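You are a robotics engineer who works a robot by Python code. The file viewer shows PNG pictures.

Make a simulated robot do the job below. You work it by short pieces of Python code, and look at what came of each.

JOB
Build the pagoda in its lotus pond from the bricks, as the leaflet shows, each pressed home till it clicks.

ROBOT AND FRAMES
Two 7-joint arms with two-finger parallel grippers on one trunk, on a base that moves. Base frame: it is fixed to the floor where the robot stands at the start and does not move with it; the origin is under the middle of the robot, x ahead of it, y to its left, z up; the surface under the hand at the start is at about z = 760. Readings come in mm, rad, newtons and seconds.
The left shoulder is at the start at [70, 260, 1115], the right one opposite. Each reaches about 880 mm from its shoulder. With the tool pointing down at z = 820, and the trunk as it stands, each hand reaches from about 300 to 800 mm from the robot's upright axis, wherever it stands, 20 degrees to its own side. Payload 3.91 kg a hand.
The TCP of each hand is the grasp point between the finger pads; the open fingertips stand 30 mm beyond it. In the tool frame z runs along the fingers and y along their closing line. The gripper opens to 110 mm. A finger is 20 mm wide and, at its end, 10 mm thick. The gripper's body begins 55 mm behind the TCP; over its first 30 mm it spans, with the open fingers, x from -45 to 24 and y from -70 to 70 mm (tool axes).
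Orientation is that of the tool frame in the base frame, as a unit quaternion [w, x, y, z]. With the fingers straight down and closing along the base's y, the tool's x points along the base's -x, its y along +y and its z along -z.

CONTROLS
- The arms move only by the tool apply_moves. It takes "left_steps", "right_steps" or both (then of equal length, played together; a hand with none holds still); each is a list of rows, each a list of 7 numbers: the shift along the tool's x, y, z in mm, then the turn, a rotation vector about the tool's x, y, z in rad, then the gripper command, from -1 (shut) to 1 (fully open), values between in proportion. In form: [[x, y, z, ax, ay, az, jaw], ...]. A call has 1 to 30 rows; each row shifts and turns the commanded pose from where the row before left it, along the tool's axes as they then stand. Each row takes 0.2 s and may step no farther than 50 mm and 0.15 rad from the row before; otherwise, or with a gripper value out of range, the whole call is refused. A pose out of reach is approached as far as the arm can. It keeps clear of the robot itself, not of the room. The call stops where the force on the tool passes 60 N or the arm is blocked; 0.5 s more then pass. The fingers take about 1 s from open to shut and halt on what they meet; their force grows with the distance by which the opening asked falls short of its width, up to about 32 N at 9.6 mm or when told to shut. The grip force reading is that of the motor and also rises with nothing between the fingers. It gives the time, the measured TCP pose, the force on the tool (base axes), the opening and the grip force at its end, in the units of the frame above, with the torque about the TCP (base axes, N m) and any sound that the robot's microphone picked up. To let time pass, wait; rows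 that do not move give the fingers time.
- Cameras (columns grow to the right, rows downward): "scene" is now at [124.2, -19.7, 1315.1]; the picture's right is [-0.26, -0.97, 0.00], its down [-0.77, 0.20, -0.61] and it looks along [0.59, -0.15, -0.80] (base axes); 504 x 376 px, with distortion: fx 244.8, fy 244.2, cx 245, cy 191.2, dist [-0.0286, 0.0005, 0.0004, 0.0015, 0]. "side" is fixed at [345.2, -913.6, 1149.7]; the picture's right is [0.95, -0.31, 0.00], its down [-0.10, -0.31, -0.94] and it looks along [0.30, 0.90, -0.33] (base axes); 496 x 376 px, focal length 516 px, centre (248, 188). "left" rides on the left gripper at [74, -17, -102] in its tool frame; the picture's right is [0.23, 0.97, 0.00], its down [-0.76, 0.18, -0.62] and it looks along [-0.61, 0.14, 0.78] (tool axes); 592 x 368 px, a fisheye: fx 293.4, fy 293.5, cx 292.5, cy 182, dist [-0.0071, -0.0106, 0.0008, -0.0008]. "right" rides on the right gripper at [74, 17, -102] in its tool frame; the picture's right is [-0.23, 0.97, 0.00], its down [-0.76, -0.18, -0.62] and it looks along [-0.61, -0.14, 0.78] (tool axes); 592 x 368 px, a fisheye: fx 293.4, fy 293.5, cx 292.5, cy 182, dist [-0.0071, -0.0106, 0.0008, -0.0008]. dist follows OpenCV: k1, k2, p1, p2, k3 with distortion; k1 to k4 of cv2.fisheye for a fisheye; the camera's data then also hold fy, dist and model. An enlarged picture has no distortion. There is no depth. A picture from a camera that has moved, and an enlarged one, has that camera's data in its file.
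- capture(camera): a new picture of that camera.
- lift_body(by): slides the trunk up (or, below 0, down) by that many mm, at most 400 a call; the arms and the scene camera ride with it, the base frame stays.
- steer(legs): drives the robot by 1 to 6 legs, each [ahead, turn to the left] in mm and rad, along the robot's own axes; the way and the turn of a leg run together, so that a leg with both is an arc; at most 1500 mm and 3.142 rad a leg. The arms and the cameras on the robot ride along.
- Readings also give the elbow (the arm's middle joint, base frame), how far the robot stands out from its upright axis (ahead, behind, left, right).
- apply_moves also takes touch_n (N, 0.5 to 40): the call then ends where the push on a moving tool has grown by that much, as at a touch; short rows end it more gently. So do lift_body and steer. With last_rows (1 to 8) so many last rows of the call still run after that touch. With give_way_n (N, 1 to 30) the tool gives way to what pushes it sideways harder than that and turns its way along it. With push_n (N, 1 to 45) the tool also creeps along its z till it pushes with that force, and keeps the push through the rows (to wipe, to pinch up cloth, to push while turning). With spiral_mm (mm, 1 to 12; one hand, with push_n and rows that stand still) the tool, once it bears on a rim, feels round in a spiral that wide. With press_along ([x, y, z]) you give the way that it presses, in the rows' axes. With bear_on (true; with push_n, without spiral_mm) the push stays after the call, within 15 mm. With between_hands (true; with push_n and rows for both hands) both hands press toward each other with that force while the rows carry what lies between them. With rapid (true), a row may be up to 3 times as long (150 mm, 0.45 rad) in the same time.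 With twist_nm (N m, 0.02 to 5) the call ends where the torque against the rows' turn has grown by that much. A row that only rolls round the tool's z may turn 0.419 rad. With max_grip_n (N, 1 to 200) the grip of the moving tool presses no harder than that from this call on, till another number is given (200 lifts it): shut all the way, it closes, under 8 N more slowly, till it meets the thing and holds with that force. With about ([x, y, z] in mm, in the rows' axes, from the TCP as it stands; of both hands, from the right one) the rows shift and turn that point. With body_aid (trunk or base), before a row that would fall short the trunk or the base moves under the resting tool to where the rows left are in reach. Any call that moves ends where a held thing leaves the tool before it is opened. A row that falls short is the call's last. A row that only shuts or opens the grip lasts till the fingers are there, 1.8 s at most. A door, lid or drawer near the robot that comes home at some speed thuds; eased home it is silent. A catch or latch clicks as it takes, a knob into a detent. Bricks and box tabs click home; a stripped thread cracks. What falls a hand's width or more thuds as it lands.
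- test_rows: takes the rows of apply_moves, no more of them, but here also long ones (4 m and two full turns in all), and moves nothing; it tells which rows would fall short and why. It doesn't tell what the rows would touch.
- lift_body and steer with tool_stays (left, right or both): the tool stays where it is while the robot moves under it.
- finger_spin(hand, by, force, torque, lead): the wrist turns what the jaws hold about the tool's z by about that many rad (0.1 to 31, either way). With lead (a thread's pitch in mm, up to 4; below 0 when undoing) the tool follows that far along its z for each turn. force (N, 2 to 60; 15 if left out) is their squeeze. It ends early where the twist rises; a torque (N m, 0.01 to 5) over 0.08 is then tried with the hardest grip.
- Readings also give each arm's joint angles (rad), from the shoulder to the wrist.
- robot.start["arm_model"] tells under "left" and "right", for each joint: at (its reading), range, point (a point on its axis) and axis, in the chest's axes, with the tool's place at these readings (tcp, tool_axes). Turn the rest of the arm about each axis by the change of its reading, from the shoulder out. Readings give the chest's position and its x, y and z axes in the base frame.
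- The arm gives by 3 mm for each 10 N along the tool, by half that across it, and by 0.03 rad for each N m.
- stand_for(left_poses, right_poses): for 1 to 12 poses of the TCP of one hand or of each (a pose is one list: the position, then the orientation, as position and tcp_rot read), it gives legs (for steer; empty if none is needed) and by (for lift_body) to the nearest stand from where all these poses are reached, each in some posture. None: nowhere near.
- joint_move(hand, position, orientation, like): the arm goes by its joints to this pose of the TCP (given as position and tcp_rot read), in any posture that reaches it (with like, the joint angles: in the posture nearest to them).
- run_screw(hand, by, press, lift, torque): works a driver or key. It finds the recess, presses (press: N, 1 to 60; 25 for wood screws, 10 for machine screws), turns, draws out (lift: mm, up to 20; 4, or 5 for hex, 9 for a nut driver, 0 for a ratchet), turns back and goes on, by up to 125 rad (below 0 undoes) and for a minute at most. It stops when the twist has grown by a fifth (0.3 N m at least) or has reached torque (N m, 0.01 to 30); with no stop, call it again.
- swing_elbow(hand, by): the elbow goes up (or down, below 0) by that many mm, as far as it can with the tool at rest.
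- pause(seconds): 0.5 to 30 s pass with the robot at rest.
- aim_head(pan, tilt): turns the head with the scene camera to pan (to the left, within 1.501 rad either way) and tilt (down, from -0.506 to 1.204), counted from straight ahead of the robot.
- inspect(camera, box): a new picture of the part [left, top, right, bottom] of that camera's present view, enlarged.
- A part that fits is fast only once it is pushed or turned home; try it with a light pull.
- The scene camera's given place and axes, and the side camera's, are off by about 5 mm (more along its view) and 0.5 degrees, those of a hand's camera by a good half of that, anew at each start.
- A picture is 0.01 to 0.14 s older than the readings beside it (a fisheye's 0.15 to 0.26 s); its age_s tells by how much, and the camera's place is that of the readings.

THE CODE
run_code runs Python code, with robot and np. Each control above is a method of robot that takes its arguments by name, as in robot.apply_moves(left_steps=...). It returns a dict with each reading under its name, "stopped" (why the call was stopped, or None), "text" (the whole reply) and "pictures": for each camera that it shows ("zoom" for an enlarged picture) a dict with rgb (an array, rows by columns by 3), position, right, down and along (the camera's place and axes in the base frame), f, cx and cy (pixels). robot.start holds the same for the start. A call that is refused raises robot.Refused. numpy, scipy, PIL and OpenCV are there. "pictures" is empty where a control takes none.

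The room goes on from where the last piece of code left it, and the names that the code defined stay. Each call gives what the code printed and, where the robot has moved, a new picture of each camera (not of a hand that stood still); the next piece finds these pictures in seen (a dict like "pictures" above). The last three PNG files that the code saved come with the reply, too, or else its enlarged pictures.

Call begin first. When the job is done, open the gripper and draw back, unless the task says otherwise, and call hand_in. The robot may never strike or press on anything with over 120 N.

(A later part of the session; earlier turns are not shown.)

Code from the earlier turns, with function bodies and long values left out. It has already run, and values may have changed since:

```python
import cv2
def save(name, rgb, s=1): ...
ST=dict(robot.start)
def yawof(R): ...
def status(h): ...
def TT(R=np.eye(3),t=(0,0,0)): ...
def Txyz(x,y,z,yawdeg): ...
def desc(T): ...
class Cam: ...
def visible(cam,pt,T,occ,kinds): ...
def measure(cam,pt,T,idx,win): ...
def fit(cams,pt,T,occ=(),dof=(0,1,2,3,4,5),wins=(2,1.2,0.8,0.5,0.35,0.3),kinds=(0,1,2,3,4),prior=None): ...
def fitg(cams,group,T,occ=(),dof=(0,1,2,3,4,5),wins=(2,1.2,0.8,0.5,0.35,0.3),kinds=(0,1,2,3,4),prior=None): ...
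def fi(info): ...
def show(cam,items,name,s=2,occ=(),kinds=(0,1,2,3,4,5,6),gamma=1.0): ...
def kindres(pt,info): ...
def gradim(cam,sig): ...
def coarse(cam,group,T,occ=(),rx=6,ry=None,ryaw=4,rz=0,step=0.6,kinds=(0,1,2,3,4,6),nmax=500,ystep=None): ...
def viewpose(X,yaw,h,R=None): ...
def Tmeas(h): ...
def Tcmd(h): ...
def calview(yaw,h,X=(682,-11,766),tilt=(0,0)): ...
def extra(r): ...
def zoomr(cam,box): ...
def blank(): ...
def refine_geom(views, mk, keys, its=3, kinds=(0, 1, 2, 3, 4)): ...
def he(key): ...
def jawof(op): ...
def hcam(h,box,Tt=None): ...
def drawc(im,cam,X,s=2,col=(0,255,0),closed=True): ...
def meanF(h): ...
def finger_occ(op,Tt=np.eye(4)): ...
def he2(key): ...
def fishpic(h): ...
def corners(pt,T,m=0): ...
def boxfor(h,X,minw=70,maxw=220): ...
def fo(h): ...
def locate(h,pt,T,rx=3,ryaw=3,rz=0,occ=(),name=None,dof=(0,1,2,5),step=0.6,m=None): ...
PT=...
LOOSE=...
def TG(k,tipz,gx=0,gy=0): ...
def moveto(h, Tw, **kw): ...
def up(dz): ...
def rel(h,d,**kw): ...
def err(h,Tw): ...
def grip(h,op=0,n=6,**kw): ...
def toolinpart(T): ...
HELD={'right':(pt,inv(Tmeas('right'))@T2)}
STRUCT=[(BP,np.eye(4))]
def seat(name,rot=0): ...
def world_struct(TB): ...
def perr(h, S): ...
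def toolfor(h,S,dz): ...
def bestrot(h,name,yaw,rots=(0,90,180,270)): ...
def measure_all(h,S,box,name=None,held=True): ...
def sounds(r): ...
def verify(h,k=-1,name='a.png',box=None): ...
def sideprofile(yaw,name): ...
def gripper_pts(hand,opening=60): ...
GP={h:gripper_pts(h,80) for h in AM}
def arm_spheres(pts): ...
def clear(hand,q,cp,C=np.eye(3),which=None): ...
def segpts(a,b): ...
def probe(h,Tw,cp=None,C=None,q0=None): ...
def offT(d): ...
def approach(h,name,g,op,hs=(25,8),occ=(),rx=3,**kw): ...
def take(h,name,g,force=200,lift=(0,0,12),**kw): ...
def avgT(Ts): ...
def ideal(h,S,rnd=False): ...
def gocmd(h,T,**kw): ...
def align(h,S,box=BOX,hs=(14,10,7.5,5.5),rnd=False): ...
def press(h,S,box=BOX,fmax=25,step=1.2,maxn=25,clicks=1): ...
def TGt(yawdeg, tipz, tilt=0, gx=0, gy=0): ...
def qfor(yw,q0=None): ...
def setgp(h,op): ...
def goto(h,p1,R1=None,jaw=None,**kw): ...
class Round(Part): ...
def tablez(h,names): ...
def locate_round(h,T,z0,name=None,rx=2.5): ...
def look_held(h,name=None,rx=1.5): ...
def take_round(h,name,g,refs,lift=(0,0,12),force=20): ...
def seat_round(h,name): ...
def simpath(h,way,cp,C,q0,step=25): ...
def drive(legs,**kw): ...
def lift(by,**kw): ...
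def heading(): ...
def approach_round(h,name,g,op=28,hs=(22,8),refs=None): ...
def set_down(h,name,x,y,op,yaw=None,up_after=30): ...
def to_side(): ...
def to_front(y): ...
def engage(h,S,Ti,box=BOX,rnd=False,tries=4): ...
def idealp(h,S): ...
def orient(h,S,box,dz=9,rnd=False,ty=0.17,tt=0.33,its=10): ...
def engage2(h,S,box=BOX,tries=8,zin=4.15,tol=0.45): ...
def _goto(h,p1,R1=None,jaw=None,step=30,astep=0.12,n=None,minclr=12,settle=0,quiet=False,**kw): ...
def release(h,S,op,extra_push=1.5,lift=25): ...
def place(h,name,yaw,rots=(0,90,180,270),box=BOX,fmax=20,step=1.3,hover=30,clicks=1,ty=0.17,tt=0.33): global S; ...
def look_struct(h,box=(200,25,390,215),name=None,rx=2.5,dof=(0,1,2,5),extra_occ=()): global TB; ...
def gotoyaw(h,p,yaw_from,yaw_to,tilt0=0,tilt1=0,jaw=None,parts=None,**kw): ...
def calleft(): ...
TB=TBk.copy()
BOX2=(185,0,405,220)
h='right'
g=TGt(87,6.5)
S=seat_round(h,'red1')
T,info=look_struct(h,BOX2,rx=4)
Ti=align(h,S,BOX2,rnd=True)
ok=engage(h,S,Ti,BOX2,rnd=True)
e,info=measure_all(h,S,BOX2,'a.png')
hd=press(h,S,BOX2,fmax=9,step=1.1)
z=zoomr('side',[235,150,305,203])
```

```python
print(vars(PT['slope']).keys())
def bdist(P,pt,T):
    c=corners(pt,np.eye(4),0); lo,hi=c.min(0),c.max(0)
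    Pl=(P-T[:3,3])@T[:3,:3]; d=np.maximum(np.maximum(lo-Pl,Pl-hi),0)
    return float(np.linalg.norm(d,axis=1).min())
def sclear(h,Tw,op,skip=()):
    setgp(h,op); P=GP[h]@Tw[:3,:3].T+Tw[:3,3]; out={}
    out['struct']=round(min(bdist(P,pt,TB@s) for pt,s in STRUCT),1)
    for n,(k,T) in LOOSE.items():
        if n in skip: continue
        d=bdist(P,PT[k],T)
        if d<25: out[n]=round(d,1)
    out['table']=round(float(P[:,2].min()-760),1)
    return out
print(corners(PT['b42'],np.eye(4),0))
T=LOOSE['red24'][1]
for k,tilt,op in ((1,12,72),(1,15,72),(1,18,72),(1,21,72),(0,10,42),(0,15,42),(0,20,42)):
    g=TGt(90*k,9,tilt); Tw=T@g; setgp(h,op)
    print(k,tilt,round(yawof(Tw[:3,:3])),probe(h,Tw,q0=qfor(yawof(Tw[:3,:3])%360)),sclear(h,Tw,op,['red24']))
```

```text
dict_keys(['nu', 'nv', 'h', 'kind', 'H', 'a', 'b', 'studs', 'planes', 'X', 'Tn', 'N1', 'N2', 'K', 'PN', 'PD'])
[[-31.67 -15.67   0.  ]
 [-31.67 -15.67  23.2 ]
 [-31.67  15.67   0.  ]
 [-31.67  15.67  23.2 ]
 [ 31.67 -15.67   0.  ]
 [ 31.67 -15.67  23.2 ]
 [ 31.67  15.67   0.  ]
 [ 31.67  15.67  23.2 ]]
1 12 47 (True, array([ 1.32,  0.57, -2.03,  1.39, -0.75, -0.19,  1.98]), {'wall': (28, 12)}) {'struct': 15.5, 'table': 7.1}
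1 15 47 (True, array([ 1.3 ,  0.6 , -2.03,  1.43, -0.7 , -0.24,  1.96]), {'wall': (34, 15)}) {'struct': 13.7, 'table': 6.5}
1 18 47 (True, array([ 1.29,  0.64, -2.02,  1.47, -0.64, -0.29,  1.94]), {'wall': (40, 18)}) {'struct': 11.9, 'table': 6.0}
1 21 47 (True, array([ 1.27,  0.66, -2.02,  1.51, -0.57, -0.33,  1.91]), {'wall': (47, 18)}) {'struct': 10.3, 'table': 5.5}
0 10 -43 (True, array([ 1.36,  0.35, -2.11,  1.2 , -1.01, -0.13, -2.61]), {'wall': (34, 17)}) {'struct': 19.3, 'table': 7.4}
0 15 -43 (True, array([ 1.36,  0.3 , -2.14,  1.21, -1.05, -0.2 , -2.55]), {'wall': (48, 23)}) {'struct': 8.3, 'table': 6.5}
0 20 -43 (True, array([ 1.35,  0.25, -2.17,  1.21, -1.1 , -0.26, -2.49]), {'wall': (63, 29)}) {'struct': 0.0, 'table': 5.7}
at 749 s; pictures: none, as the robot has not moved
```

```python
g=TGt(90,9,17); T=LOOSE['red24'][1]
for dz in (110,80,50,25,8,0):
    Tw=offT(dz)@T@g; setgp(h,72); print(dz,Tw[:3,3].round(),probe(h,Tw,q0=qfor(47))[::2],sclear(h,Tw,72,['red24']))
goto(h,(665,-10,935),87)
Tw=offT(110)@T@g
moveto(h,Tw,jaw=jawof(72))
moveto(h,offT(50)@T@g,settle=3); status(h)
T,info=locate(h,PT['b42'],T,rx=4,name='a.png'); print(desc(T),fi(info)); LOOSE['red24']=('b42',T)
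```

```text
110 [798. -96. 908.] (True, {'wall': (39, 17)}) {'struct': 68.8, 'table': 116.2}
80 [798. -96. 878.] (True, {'wall': (38, 17)}) {'struct': 55.8, 'table': 86.2}
50 [798. -96. 848.] (True, {'wall': (38, 17)}) {'struct': 32.7, 'table': 56.2}
25 [798. -96. 823.] (True, {'wall': (38, 17)}) {'struct': 23.5, 'table': 31.2}
8 [798. -96. 806.] (True, {'wall': (38, 17)}) {'struct': 14.7, 'table': 14.2}
0 [798. -96. 798.] (True, {'wall': (38, 17)}) {'struct': 12.5, 'table': 6.2}
right t=753.0 p=[800.1 -95.9 849.3] yaw=47.72 zax=[0.1972, 0.2192, -0.9555] open=71.9 grip=0.2 F=[0.8, 0.5, 0.4] stop=None
   q=[ 1.38  0.69 -1.94  1.59 -0.81 -0.29  2.  ] chest=[ 167.2  -75.  1286.8] clr={'wall': (35, 16)}
xyz=[806.88, -89.42, 759.08] yaw=-42.71 zax=[0.0, 0.0, 1.0] n=440 good=127 inl=0.96 rms=0.056
at 753 s; pictures: scene, right, side, a.png
```

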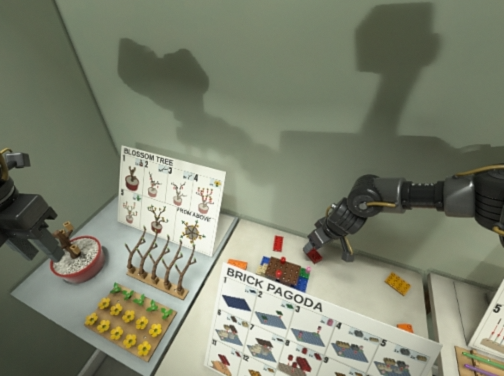

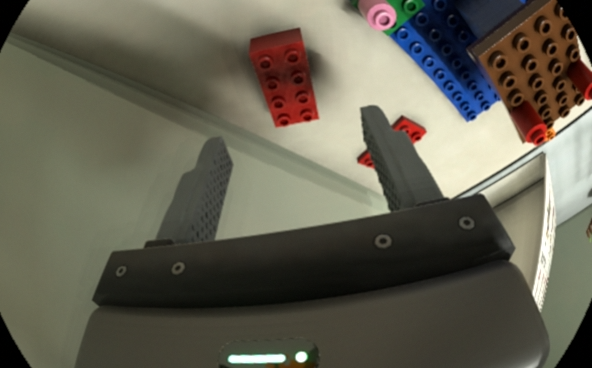

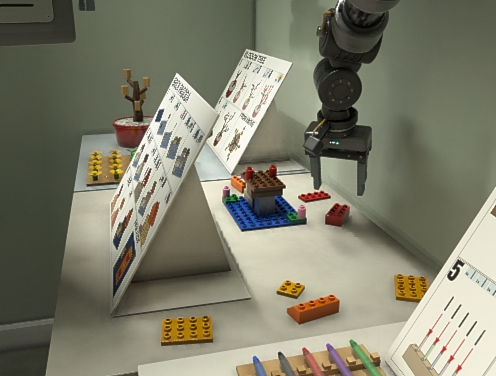

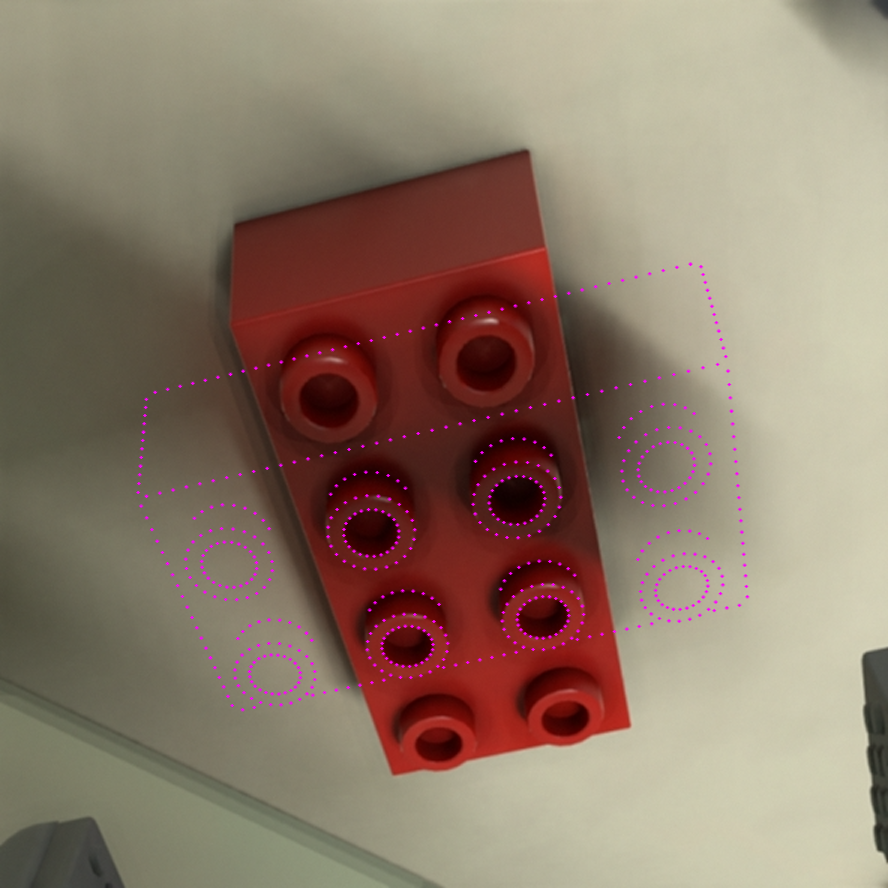

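```python
T=LOOSE['red24'][1]@Txyz(0,0,0,90)
T,info=locate(h,PT['b42'],T,rx=3,name='a.png'); print(desc(T),fi(info)); LOOSE['red24']=('b42',T)
Tq=Tmeas(h)
for k,tilt,op in ((0,0,42),(0,5,42),(0,8,42),(0,10,42),(0,12,42),(0,15,42),(3,5,72),(3,10,72),(3,13,72),(3,16,72)):
    g=TGt(90*k,9,tilt); Tw=T@g; setgp(h,op); yw=yawof(Tw[:3,:3])%360
    print(k,tilt,round(yw),probe(h,Tw,q0=qfor(yw))[::2],sclear(h,Tw,op,['red24']))
    for rot in (90,270):
        Tw=TB@seat('red24',rot)@g; yw=yawof(Tw[:3,:3]); yw=yw%360 if yw<-20 else yw; setgp(h,op)
        o=probe(h,Tw,q0=qfor(yw)); print('     place',round(yw),o[0],o[1],o[2],sclear(h,Tw,op-3,['red24']))
```

```text
xyz=[806.86, -89.48, 759.14] yaw=47.35 zax=[0.0, 0.0, 1.0] n=425 good=398 inl=0.98 rms=0.063
0 0 47 (True, {'wall': (2, 3)}) {'struct': 30.8, 'table': 8.4}
     place -3 False [ 1.13  0.48 -1.42  1.55 -1.46 -0.34  2.99] {} {'struct': 5.3, 'table': 79.6}
     place 177 True [ 1.42  0.43 -1.9   1.73 -1.2  -0.2   0.19] {} {'struct': 5.3, 'table': 79.6}
0 5 47 (True, {'wall': (11, 5)}) {'struct': 29.1, 'table': 7.6}
     place -3 False [ 1.08  0.49 -1.37  1.6  -1.46 -0.47  2.99] {} {'struct': 4.4, 'table': 78.7}
     place 177 True [ 1.42  0.44 -1.89  1.67 -1.19 -0.09  0.12] {} {'struct': 4.4, 'table': 78.7}
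0 8 47 (True, {'wall': (17, 6)}) {'struct': 28.0, 'table': 7.0}
     place -3 False [ 1.04  0.5  -1.34  1.63 -1.46 -0.55  2.99] {} {'struct': 3.9, 'table': 78.2}
     place 177 True [ 1.42  0.44 -1.88  1.62 -1.19 -0.02  0.08] {} {'struct': 3.9, 'table': 78.2}
0 10 47 (True, {'wall': (21, 8)}) {'struct': 27.1, 'table': 6.7}
     place -3 False [ 1.02  0.5  -1.32  1.65 -1.46 -0.6   2.99] {} {'struct': 3.6, 'table': 77.9}
     place 177 True [ 1.41  0.44 -1.88  1.59 -1.19  0.02  0.05] {} {'struct': 3.6, 'table': 77.9}
0 12 47 (True, {'wall': (25, 10)}) {'struct': 26.2, 'table': 6.4}
     place -3 False [ 0.99  0.51 -1.3   1.67 -1.46 -0.66  2.99] {} {'struct': 3.2, 'table': 77.5}
     place 177 True [ 1.41  0.44 -1.88  1.56 -1.19  0.07  0.02] {'wall': (71, 55)} {'struct': 3.2, 'table': 77.5}
0 15 47 (True, {'wall': (31, 12)}) {'struct': 25.0, 'table': 5.8}
     place -3 False [ 0.95  0.51 -1.27  1.7  -1.46 -0.75  2.99] {} {'struct': 2.7, 'table': 77.0}
     place 177 True [ 1.41  0.43 -1.88  1.51 -1.19  0.14 -0.02] {'wall': (65, 48)} {'struct': 2.7, 'table': 77.0}
3 5 317 (True, {'wall': (15, 9)}) {'struct': 31.2, 'table': 7.6}
     place 267 True [ 1.43  0.36 -1.91  1.67 -1.28 -0.15 -1.35] {} {'struct': 6.2, 'table': 78.7}
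     place 87 True [ 1.41  0.5  -1.89  1.79 -1.12 -0.24  1.73] {} {'struct': 6.2, 'table': 78.7}
3 10 317 (True, {'wall': (28, 15)}) {'struct': 19.0, 'table': 6.7}
     place 267 True [ 1.43  0.29 -1.93  1.59 -1.35 -0.1  -1.35] {} {'struct': 5.6, 'table': 77.9}
     place 87 True [ 1.39  0.57 -1.89  1.84 -1.03 -0.28  1.68] {} {'struct': 5.6, 'table': 77.9}
3 13 317 (True, {'wall': (37, 18)}) {'struct': 12.1, 'table': 6.2}
     place 267 True [ 1.43  0.25 -1.94  1.54 -1.39 -0.08 -1.35] {} {'struct': 5.3, 'table': 77.3}
     place 87 True [ 1.38  0.61 -1.88  1.86 -0.97 -0.29  1.64] {} {'struct': 5.3, 'table': 77.3}
3 16 317 (True, {'wall': (45, 21)}) {'struct': 5.3, 'table': 5.7}
     place 267 True [ 1.43  0.2  -1.96  1.49 -1.42 -0.04 -1.36] {} {'struct': 5.0, 'table': 76.8}
     place 87 True [ 1.36  0.65 -1.88  1.88 -0.91 -0.31  1.59] {} {'struct': 5.0, 'table': 76.8}
at 753 s; pictures: a.png
```

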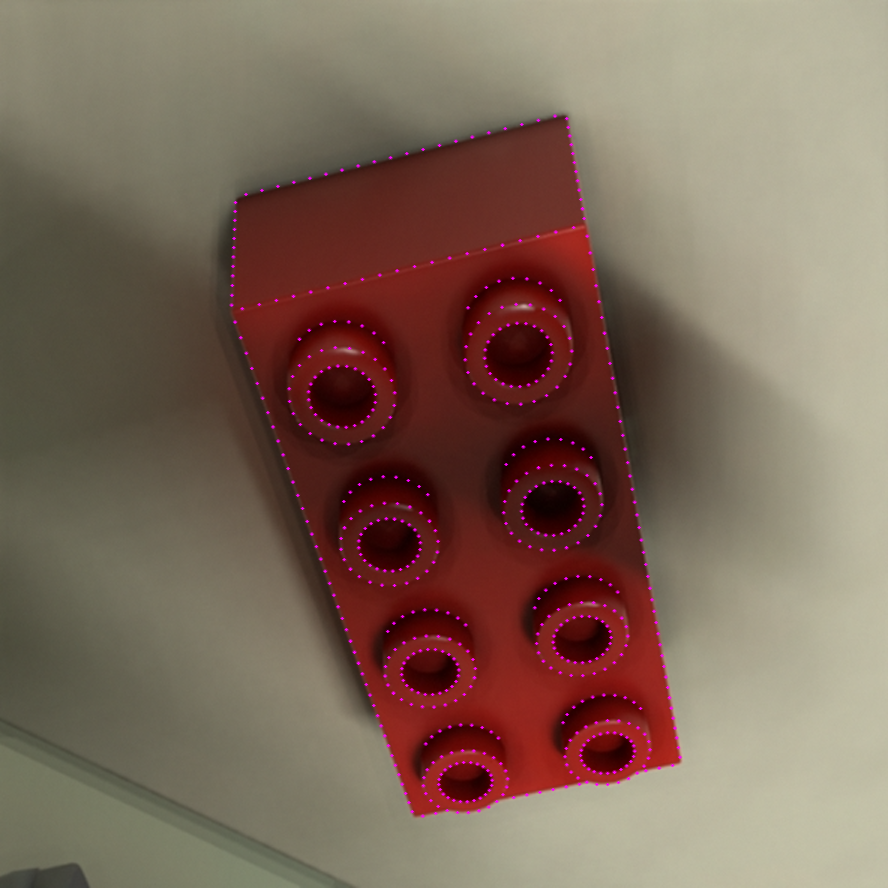

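```python
rel(h,(-20,-10,70),step=20)
goto(h,(700,-150,940),60)
gotoyaw(h,(700,-150,940),60,317)
status(h)
g=TGt(270,9,11); T=LOOSE['red24'][1]
for dz in (130,80,50,25,8,0):
    Tw=offT(dz)@T@g; setgp(h,72); print(dz,Tw[:3,3].round(),probe(h,Tw)[::2],sclear(h,Tw,72,['red24']))
moveto(h,offT(130)@T@g)
moveto(h,offT(50)@T@g,settle=3); status(h)
T,info=locate(h,PT['b42'],T,rx=4,name='a.png'); print(desc(T),fi(info)); LOOSE['red24']=('b42',T)
```

```text
right t=765.7 p=[ 699.1 -151.6  939.6] yaw=-42.92 zax=[0.0019, -0.0007, -1.0] open=71.9 grip=0.0 F=[0.3, 0.0, 0.6] stop=None
   q=[ 1.71  0.69 -2.14  2.01 -1.09 -0.1  -2.28] chest=[ 168.1  -75.3 1290.9] clr={'wall': (66, 100)}
130 [803. -86. 928.] (True, {'wall': (38, 16)}) {'struct': 103.4, 'table': 136.5}
80 [803. -86. 878.] (True, {'wall': (38, 16)}) {'struct': 62.9, 'table': 86.5}
50 [803. -86. 848.] (True, {'wall': (38, 16)}) {'struct': 42.7, 'table': 56.5}
25 [803. -86. 823.] (True, {'wall': (38, 16)}) {'struct': 36.0, 'table': 31.5}
8 [803. -86. 806.] (True, {'wall': (38, 16)}) {'struct': 24.6, 'table': 14.5}
0 [803. -86. 798.] (True, {'wall': (38, 16)}) {'struct': 16.6, 'table': 6.5}
right t=768.5 p=[802.8 -85.9 846.2] yaw=-42.56 zax=[0.1436, -0.1307, -0.981] open=71.9 grip=0.1 F=[0.6, 0.0, -0.7] stop=None
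   q=[ 1.5   0.36 -2.2   1.36 -1.03 -0.09 -2.49] chest=[ 167.9  -75.2 1290.9] clr={'wall': (38, 16)}
xyz=[805.88, -89.24, 759.18] yaw=47.42 zax=[0.0, 0.0, 1.0] n=441 good=441 inl=1.00 rms=0.050
at 769 s; pictures: scene, right, side, a.png
```

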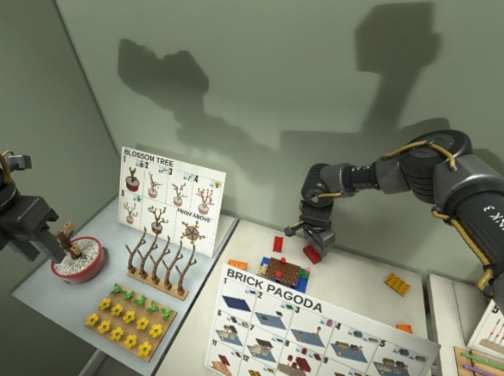

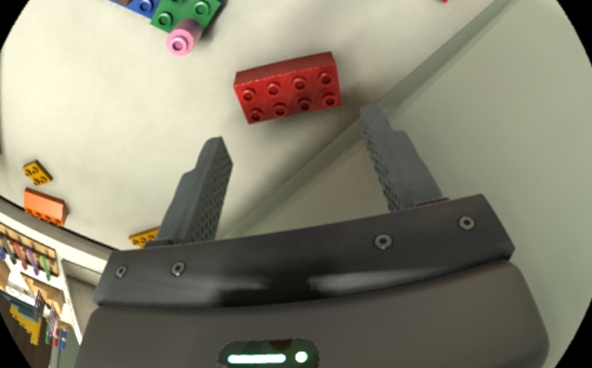

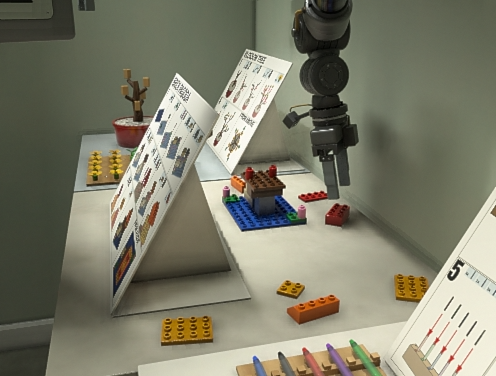

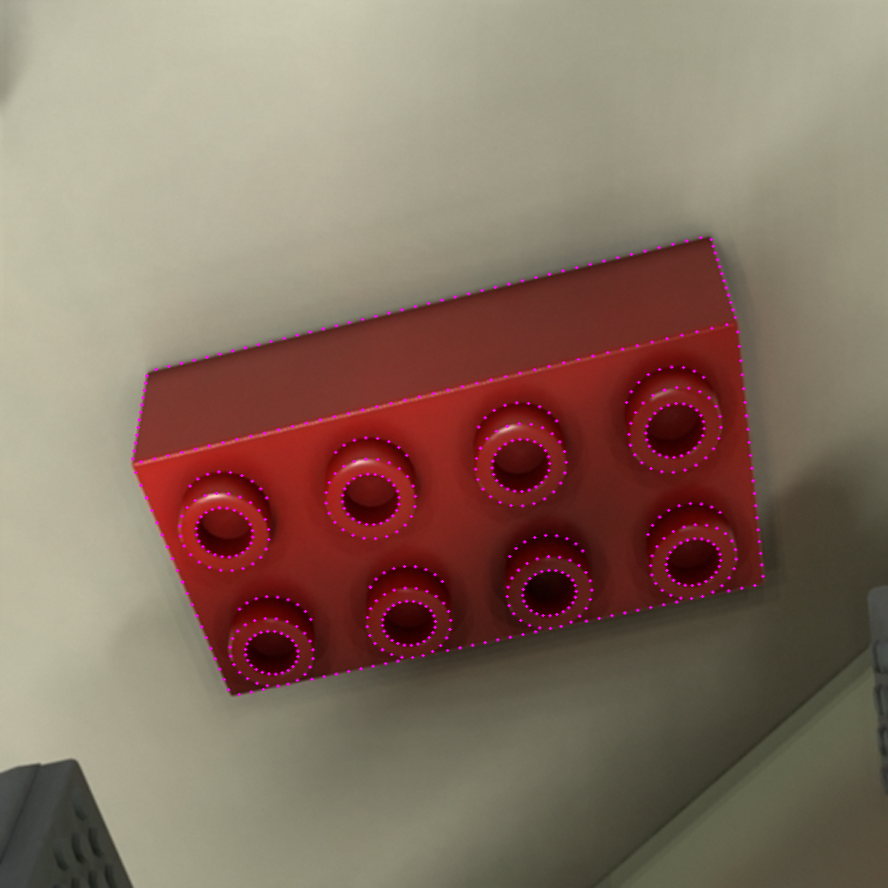

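```python
g=TGt(270,7.5,11)
approach(h,'red24',g,72,hs=(28,17))
take(h,'red24',g,force=200,lift=(0,0,15))
```

```text
red24 xyz=[805.94, -88.43, 759.36] yaw=47.27 zax=[0.0, 0.0, 1.0] n=440 good=415 inl=0.99 rms=0.060 err [-0.21 -0.   -0.79 -0.36 -0.02 -0.1 ]
red24 xyz=[806.63, -88.73, 761.17] yaw=47.12 zax=[0.0, 0.0, 1.0] n=439 good=386 inl=0.96 rms=0.069 err [-0.21  0.6  -0.18  0.14  0.03 -0.1 ]
F [ 0.18  0.1  -0.23]
before xyz=[0.87, 5.91, 35.79] yaw=89.03 zax=[-0.0047, -0.1928, -0.9812] n=435 good=207 inl=0.64 rms=0.107
opening 62.4 grip 31.7 F [ 0.11 -0.08  0.28] []
after xyz=[0.27, 6.05, 36.53] yaw=90.03 zax=[-0.0013, -0.1929, -0.9812] n=400 good=329 inl=0.93 rms=0.081
held xyz=[0.25, 6.1, 36.44] yaw=90.00 zax=[-0.0012, -0.1999, -0.9798] n=400 good=338 inl=0.96 rms=0.083 62.4
right t=776.0 p=[801.8 -84.9 810.6] yaw=-42.76 zax=[0.1407, -0.132, -0.9812] open=62.4 grip=32.4 F=[-0.1, -0.1, -0.6] stop=None
   q=[ 1.43  0.32 -2.22  1.26 -0.98 -0.09 -2.53] chest=[ 168.   -75.1 1290.9] clr={'wall': (37, 15)}
at 776 s; pictures: scene, right, side, a.png
```

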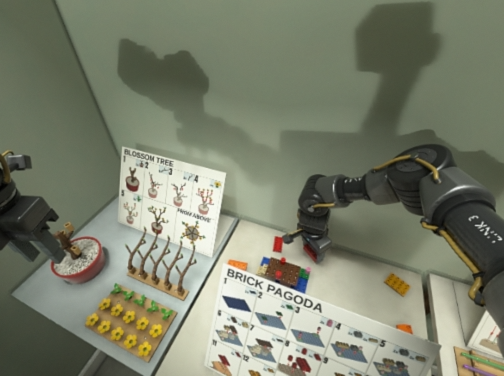

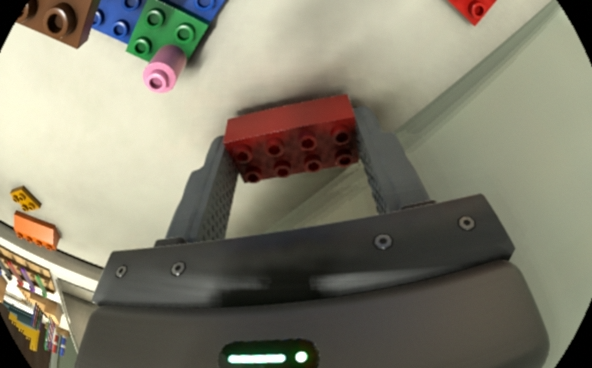

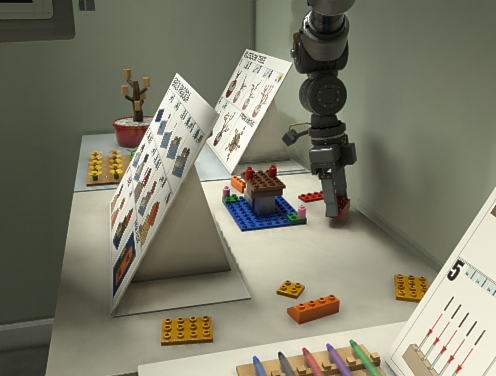

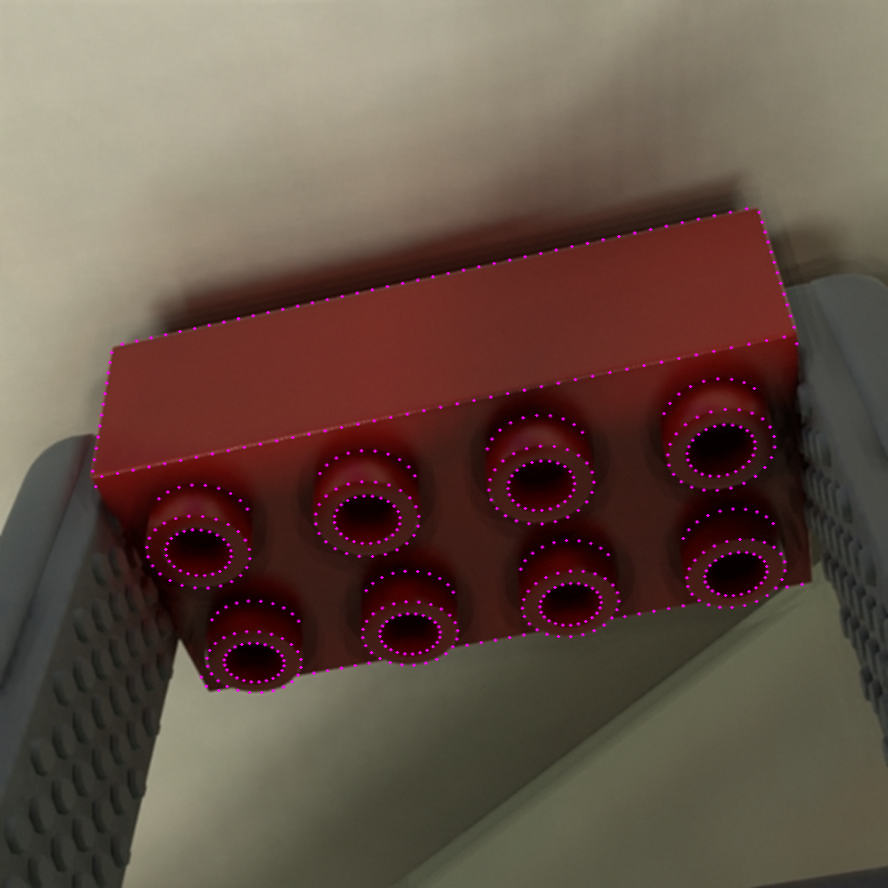

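```python
rel(h,(-5,0,115),step=25)
S=bestrot(h,'red24',267,(90,270)); Tw=toolfor(h,S,55); print(desc(Tw))
moveto(h,Tw); moveto(h,toolfor(h,S,30),settle=3,step=10); status(h)
look_held(h); T,info=look_struct(h,BOX2,rx=4,name='a.png'); print(desc(T),fi(info))
```

```text
xyz=[679.63, -35.06, 921.74] yaw=87.37 zax=[-0.0103, -0.1997, -0.9798]
right t=781.0 p=[681.6 -34.2 898.9] yaw=-92.98 zax=[-0.0165, -0.1994, -0.9798] open=62.2 grip=31.8 F=[-0.1, -0.8, -0.2] stop=None
   q=[ 1.58  0.23 -2.12  1.63 -1.22  0.04 -1.27] chest=[ 166.7  -75.1 1296. ] clr={}
xyz=[680.63, -8.01, 760.48] yaw=-92.69 zax=[0.0, 0.0, 1.0] n=1207 good=987 inl=0.86 rms=0.084
at 781 s; pictures: scene, right, side, a.png
```

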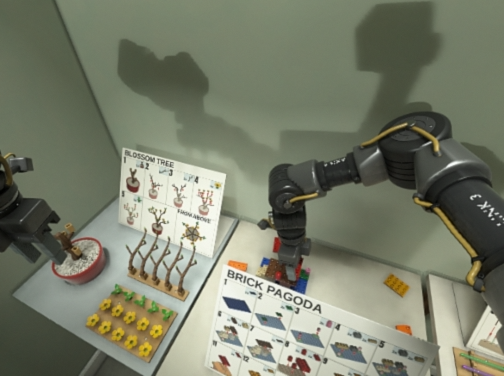

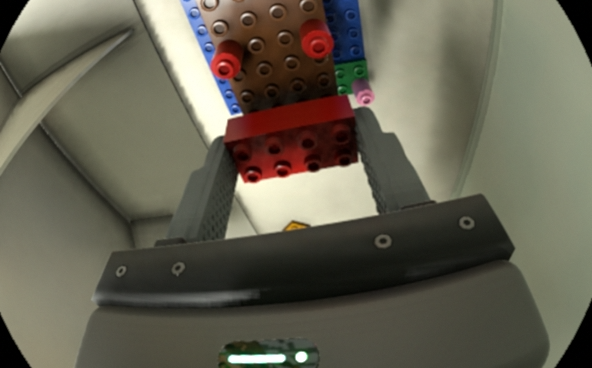

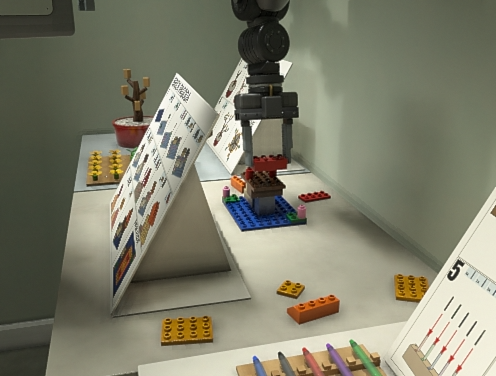

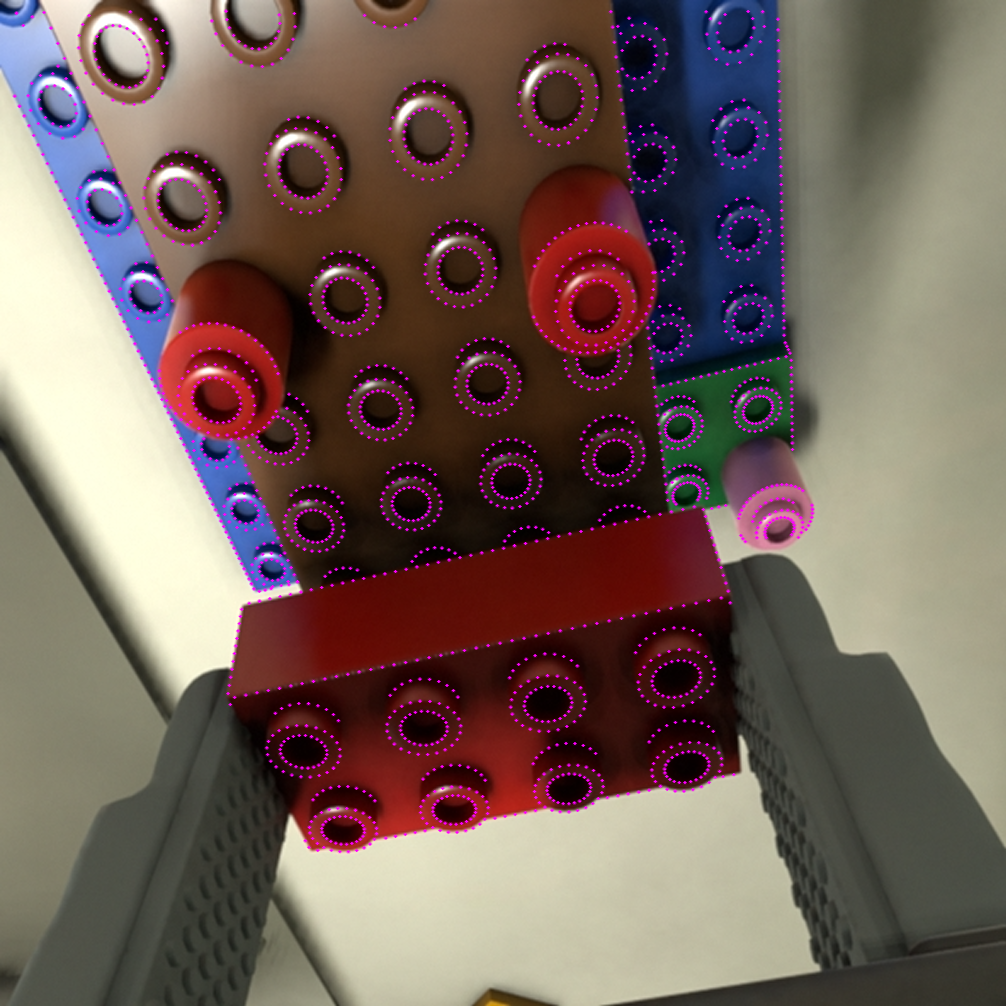

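```python
moveto(h,toolfor(h,S,15),settle=3,step=8); hd=[]
if orient(h,S,BOX2) and engage2(h,S,BOX2): hd=press(h,S,BOX2,fmax=30,step=1.8)
e,info=measure_all(h,S,BOX2,'a.png'); print(hd,e,meanF(h))
z=zoomr('side',[225,150,315,218]); save('b.png',z['rgb'],1.5)
```

```text
orient [ 0.16 -0.98 14.94  0.04 -0.18  0.04] n=993 good=840 inl=0.88 rms=0.081
orient [-0.25  0.65  9.05  0.06 -0.16  0.07] n=931 good=788 inl=0.89 rms=0.080
hover [ 0.34 -0.39  7.66  0.05 -0.16  0.03] n=915 good=783 inl=0.89 rms=0.082 [ 0.48  0.06 -0.14]
hover [ 0.43 -0.05  5.79  0.04 -0.15  0.04] n=901 good=767 inl=0.88 rms=0.080 [ 0.32  0.03 -0.21]
engage [ 0.61  0.23  4.1   0.03 -0.15  0.04] [ 0.76 -0.03  2.11] []
engage [-0.1  -0.06  3.56  0.02 -0.14 -0.12] [-0.02 -0.49  2.23] []
0 F [ 0.12 -0.96  5.45] tq [-0.03, 0.02, 0.02] e [-0.02 -0.06  3.39 -0.06 -0.06 -0.08] Hz 37.0 []
1 F [ 0.01 -1.52  9.96] tq [-0.11, 0.03, 0.01] e [-0.11 -0.06  3.21 -0.09 -0.22 -0.15] Hz 37.0 []
2 F [-0.02 -2.   14.68] tq [-0.11, 0.02, 0.03] e [-0.06 -0.06  3.03 -0.25 -0.22 -0.1 ] Hz 37.1 []
3 F [-0.11 -2.64 17.17] tq [-0.19, 0.07, 0.01] e [ 0.02 -0.09  2.83 -0.38 -0.15 -0.03] Hz 37.1 []
4 F [ 0.06 -2.58 21.61] tq [-0.25, -0.01, 0.01] e [-0.06 -0.1   2.57 -0.36 -0.32 -0.12] Hz 37.1 []
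5 F [-0.01 -3.43 21.04] tq [-0.22, 0.0, 0.02] e [-0.04 -0.18  0.74 -0.42 -0.28 -0.15] Hz 37.1 []
6 F [ 0.18 -3.67 23.67] tq [-0.23, 0.07, 0.01] e [-0.23 -0.21 -0.1  -0.32 -0.37 -0.23] Hz 37.2 []
7 F [ 0.9  -4.18 29.34] tq [-0.21, 0.2, 0.04] e [-0.16 -0.14  0.04 -0.68 -0.24 -0.16] Hz 37.0 []
8 F [ 0.76 -5.41 34.17] tq [-0.22, 0.18, 0.04] e [-0.13 -0.15  0.03 -0.75 -0.25 -0.11] Hz 37.0 []
[] [-0.13 -0.15  0.03 -0.77 -0.24 -0.13] [ 0.76 -5.41 34.17]
at 799 s; pictures: scene, right, left, side, a.png, b.png
```

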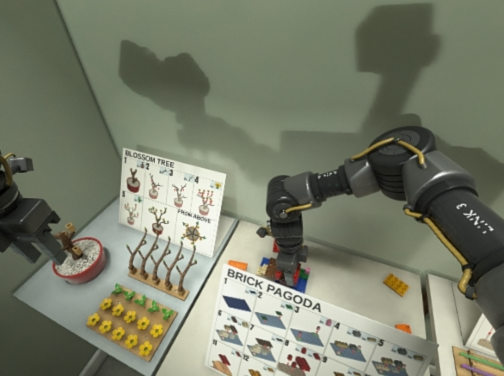

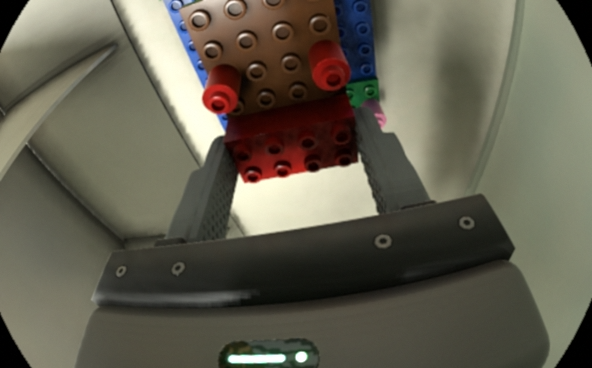

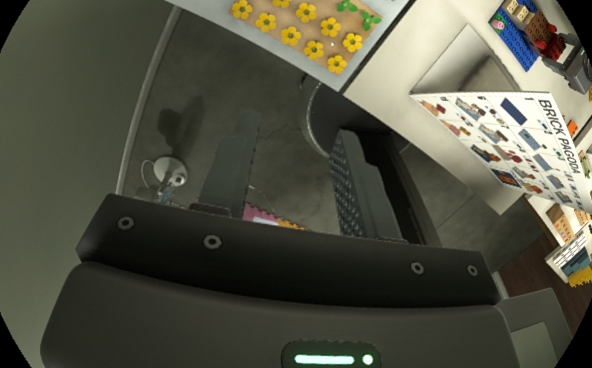

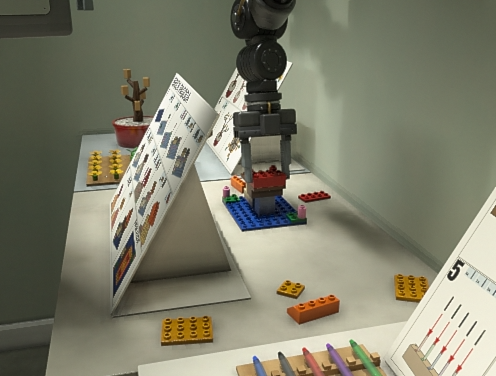

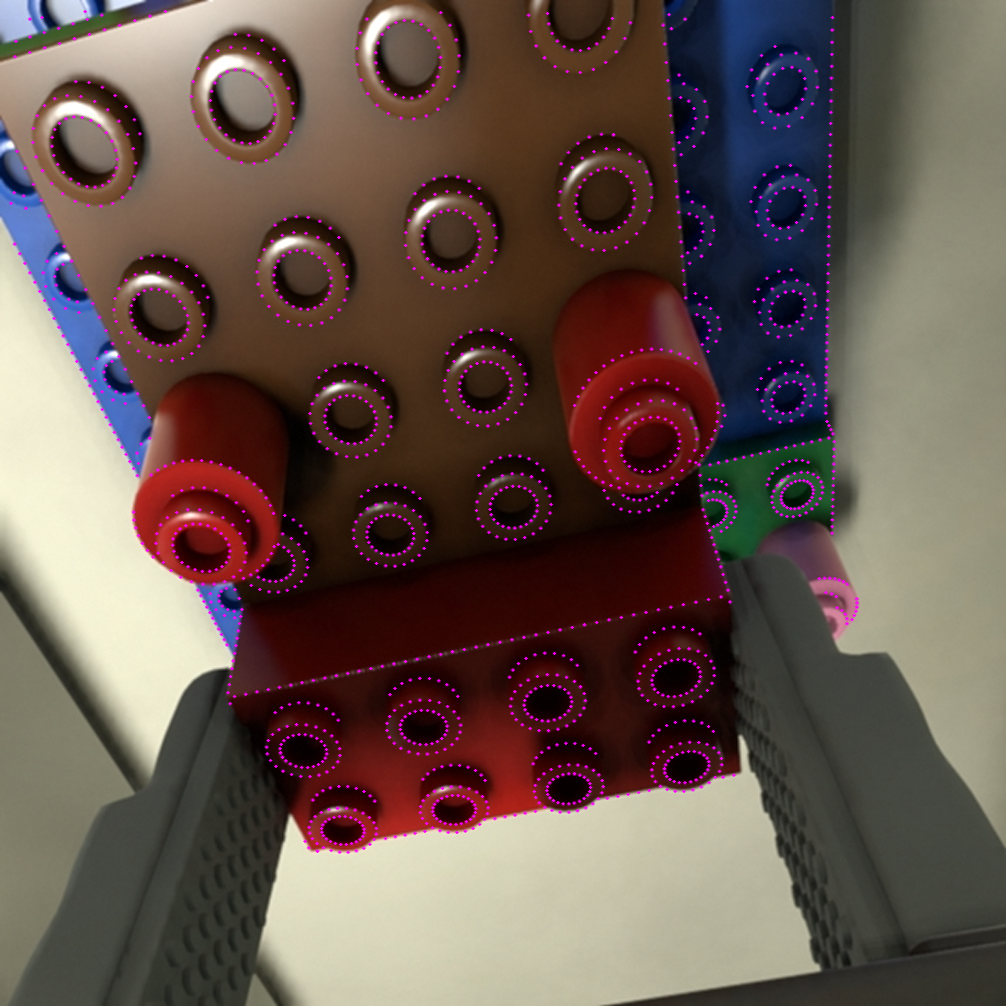

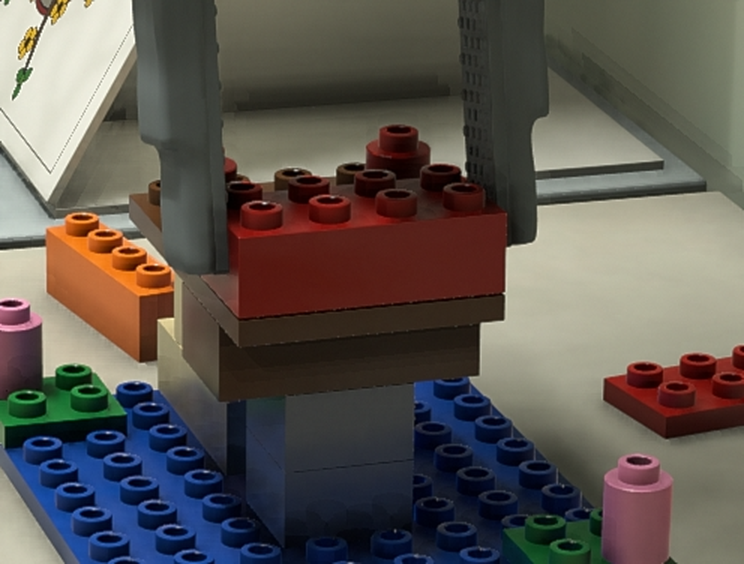

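```python
def rock(h,S,rv_deg,d=(0,0,0),box=BOX2):
    c=(Tcmd(h)@HELD[h][1])[:3,3]; R=cv2.Rodrigues(np.radians(np.array(rv_deg,float)))[0]
    Tn=TT(R,c-R@c+np.array(d,float))@Tcmd(h)
    r=gocmd(h,Tn,settle=4,step=1.5,quiet=True); e=measure_all(h,S,box)[0]
    print('rock F',meanF(h),'tq',ST[h+'_ft_torque'],'e',e,sounds(r)); return sounds(r)
hd=rock(h,S,(0.9,0.2,0),(0,0,0.6))
z=zoomr('side',[225,150,315,218]); save('b.png',z['rgb'],1.5)
```

```text
rock F [-0.24 -4.79 31.52] tq [-0.25, 0.06, 0.05] e [-0.08 -0.11 -0.17  0.29 -0.13 -0.16] ['heard: click']
at 800 s; pictures: scene, side, b.png
```

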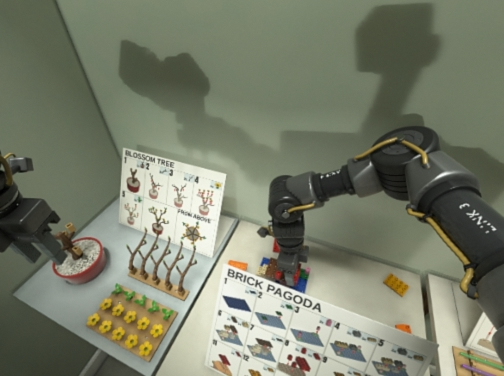

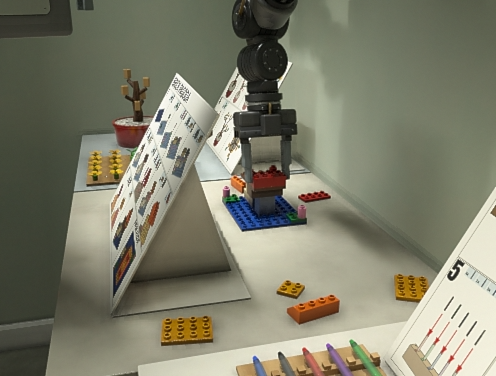

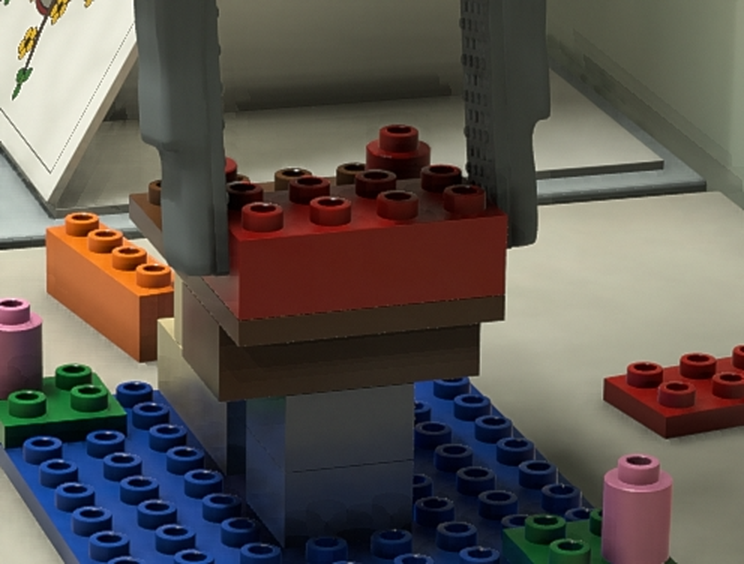

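```python
release(h,S,72,extra_push=0,lift=35); verify(h); del LOOSE['red24']
z=zoomr('side',[225,150,315,218]); save('b.png',z['rgb'],1.5)
```

```text
unload [ 1.68 -0.37  6.  ] []
unload [-0.35  0.06  2.35] []
opening 72.4 grip 0.1 F [0.13 0.05 0.85] []
verify: struct xyz=[679.97, -8.04, 759.41] yaw=-92.58 zax=[0.0, 0.0, 1.0] n=972 good=771 inl=0.83 rms=0.088 | part off [ 0.09 -0.14 -0.25] [0.   0.   0.06] n=396 good=371 inl=0.96 rms=0.073
at 806 s; pictures: scene, right, left, side, a.png, b.png
```

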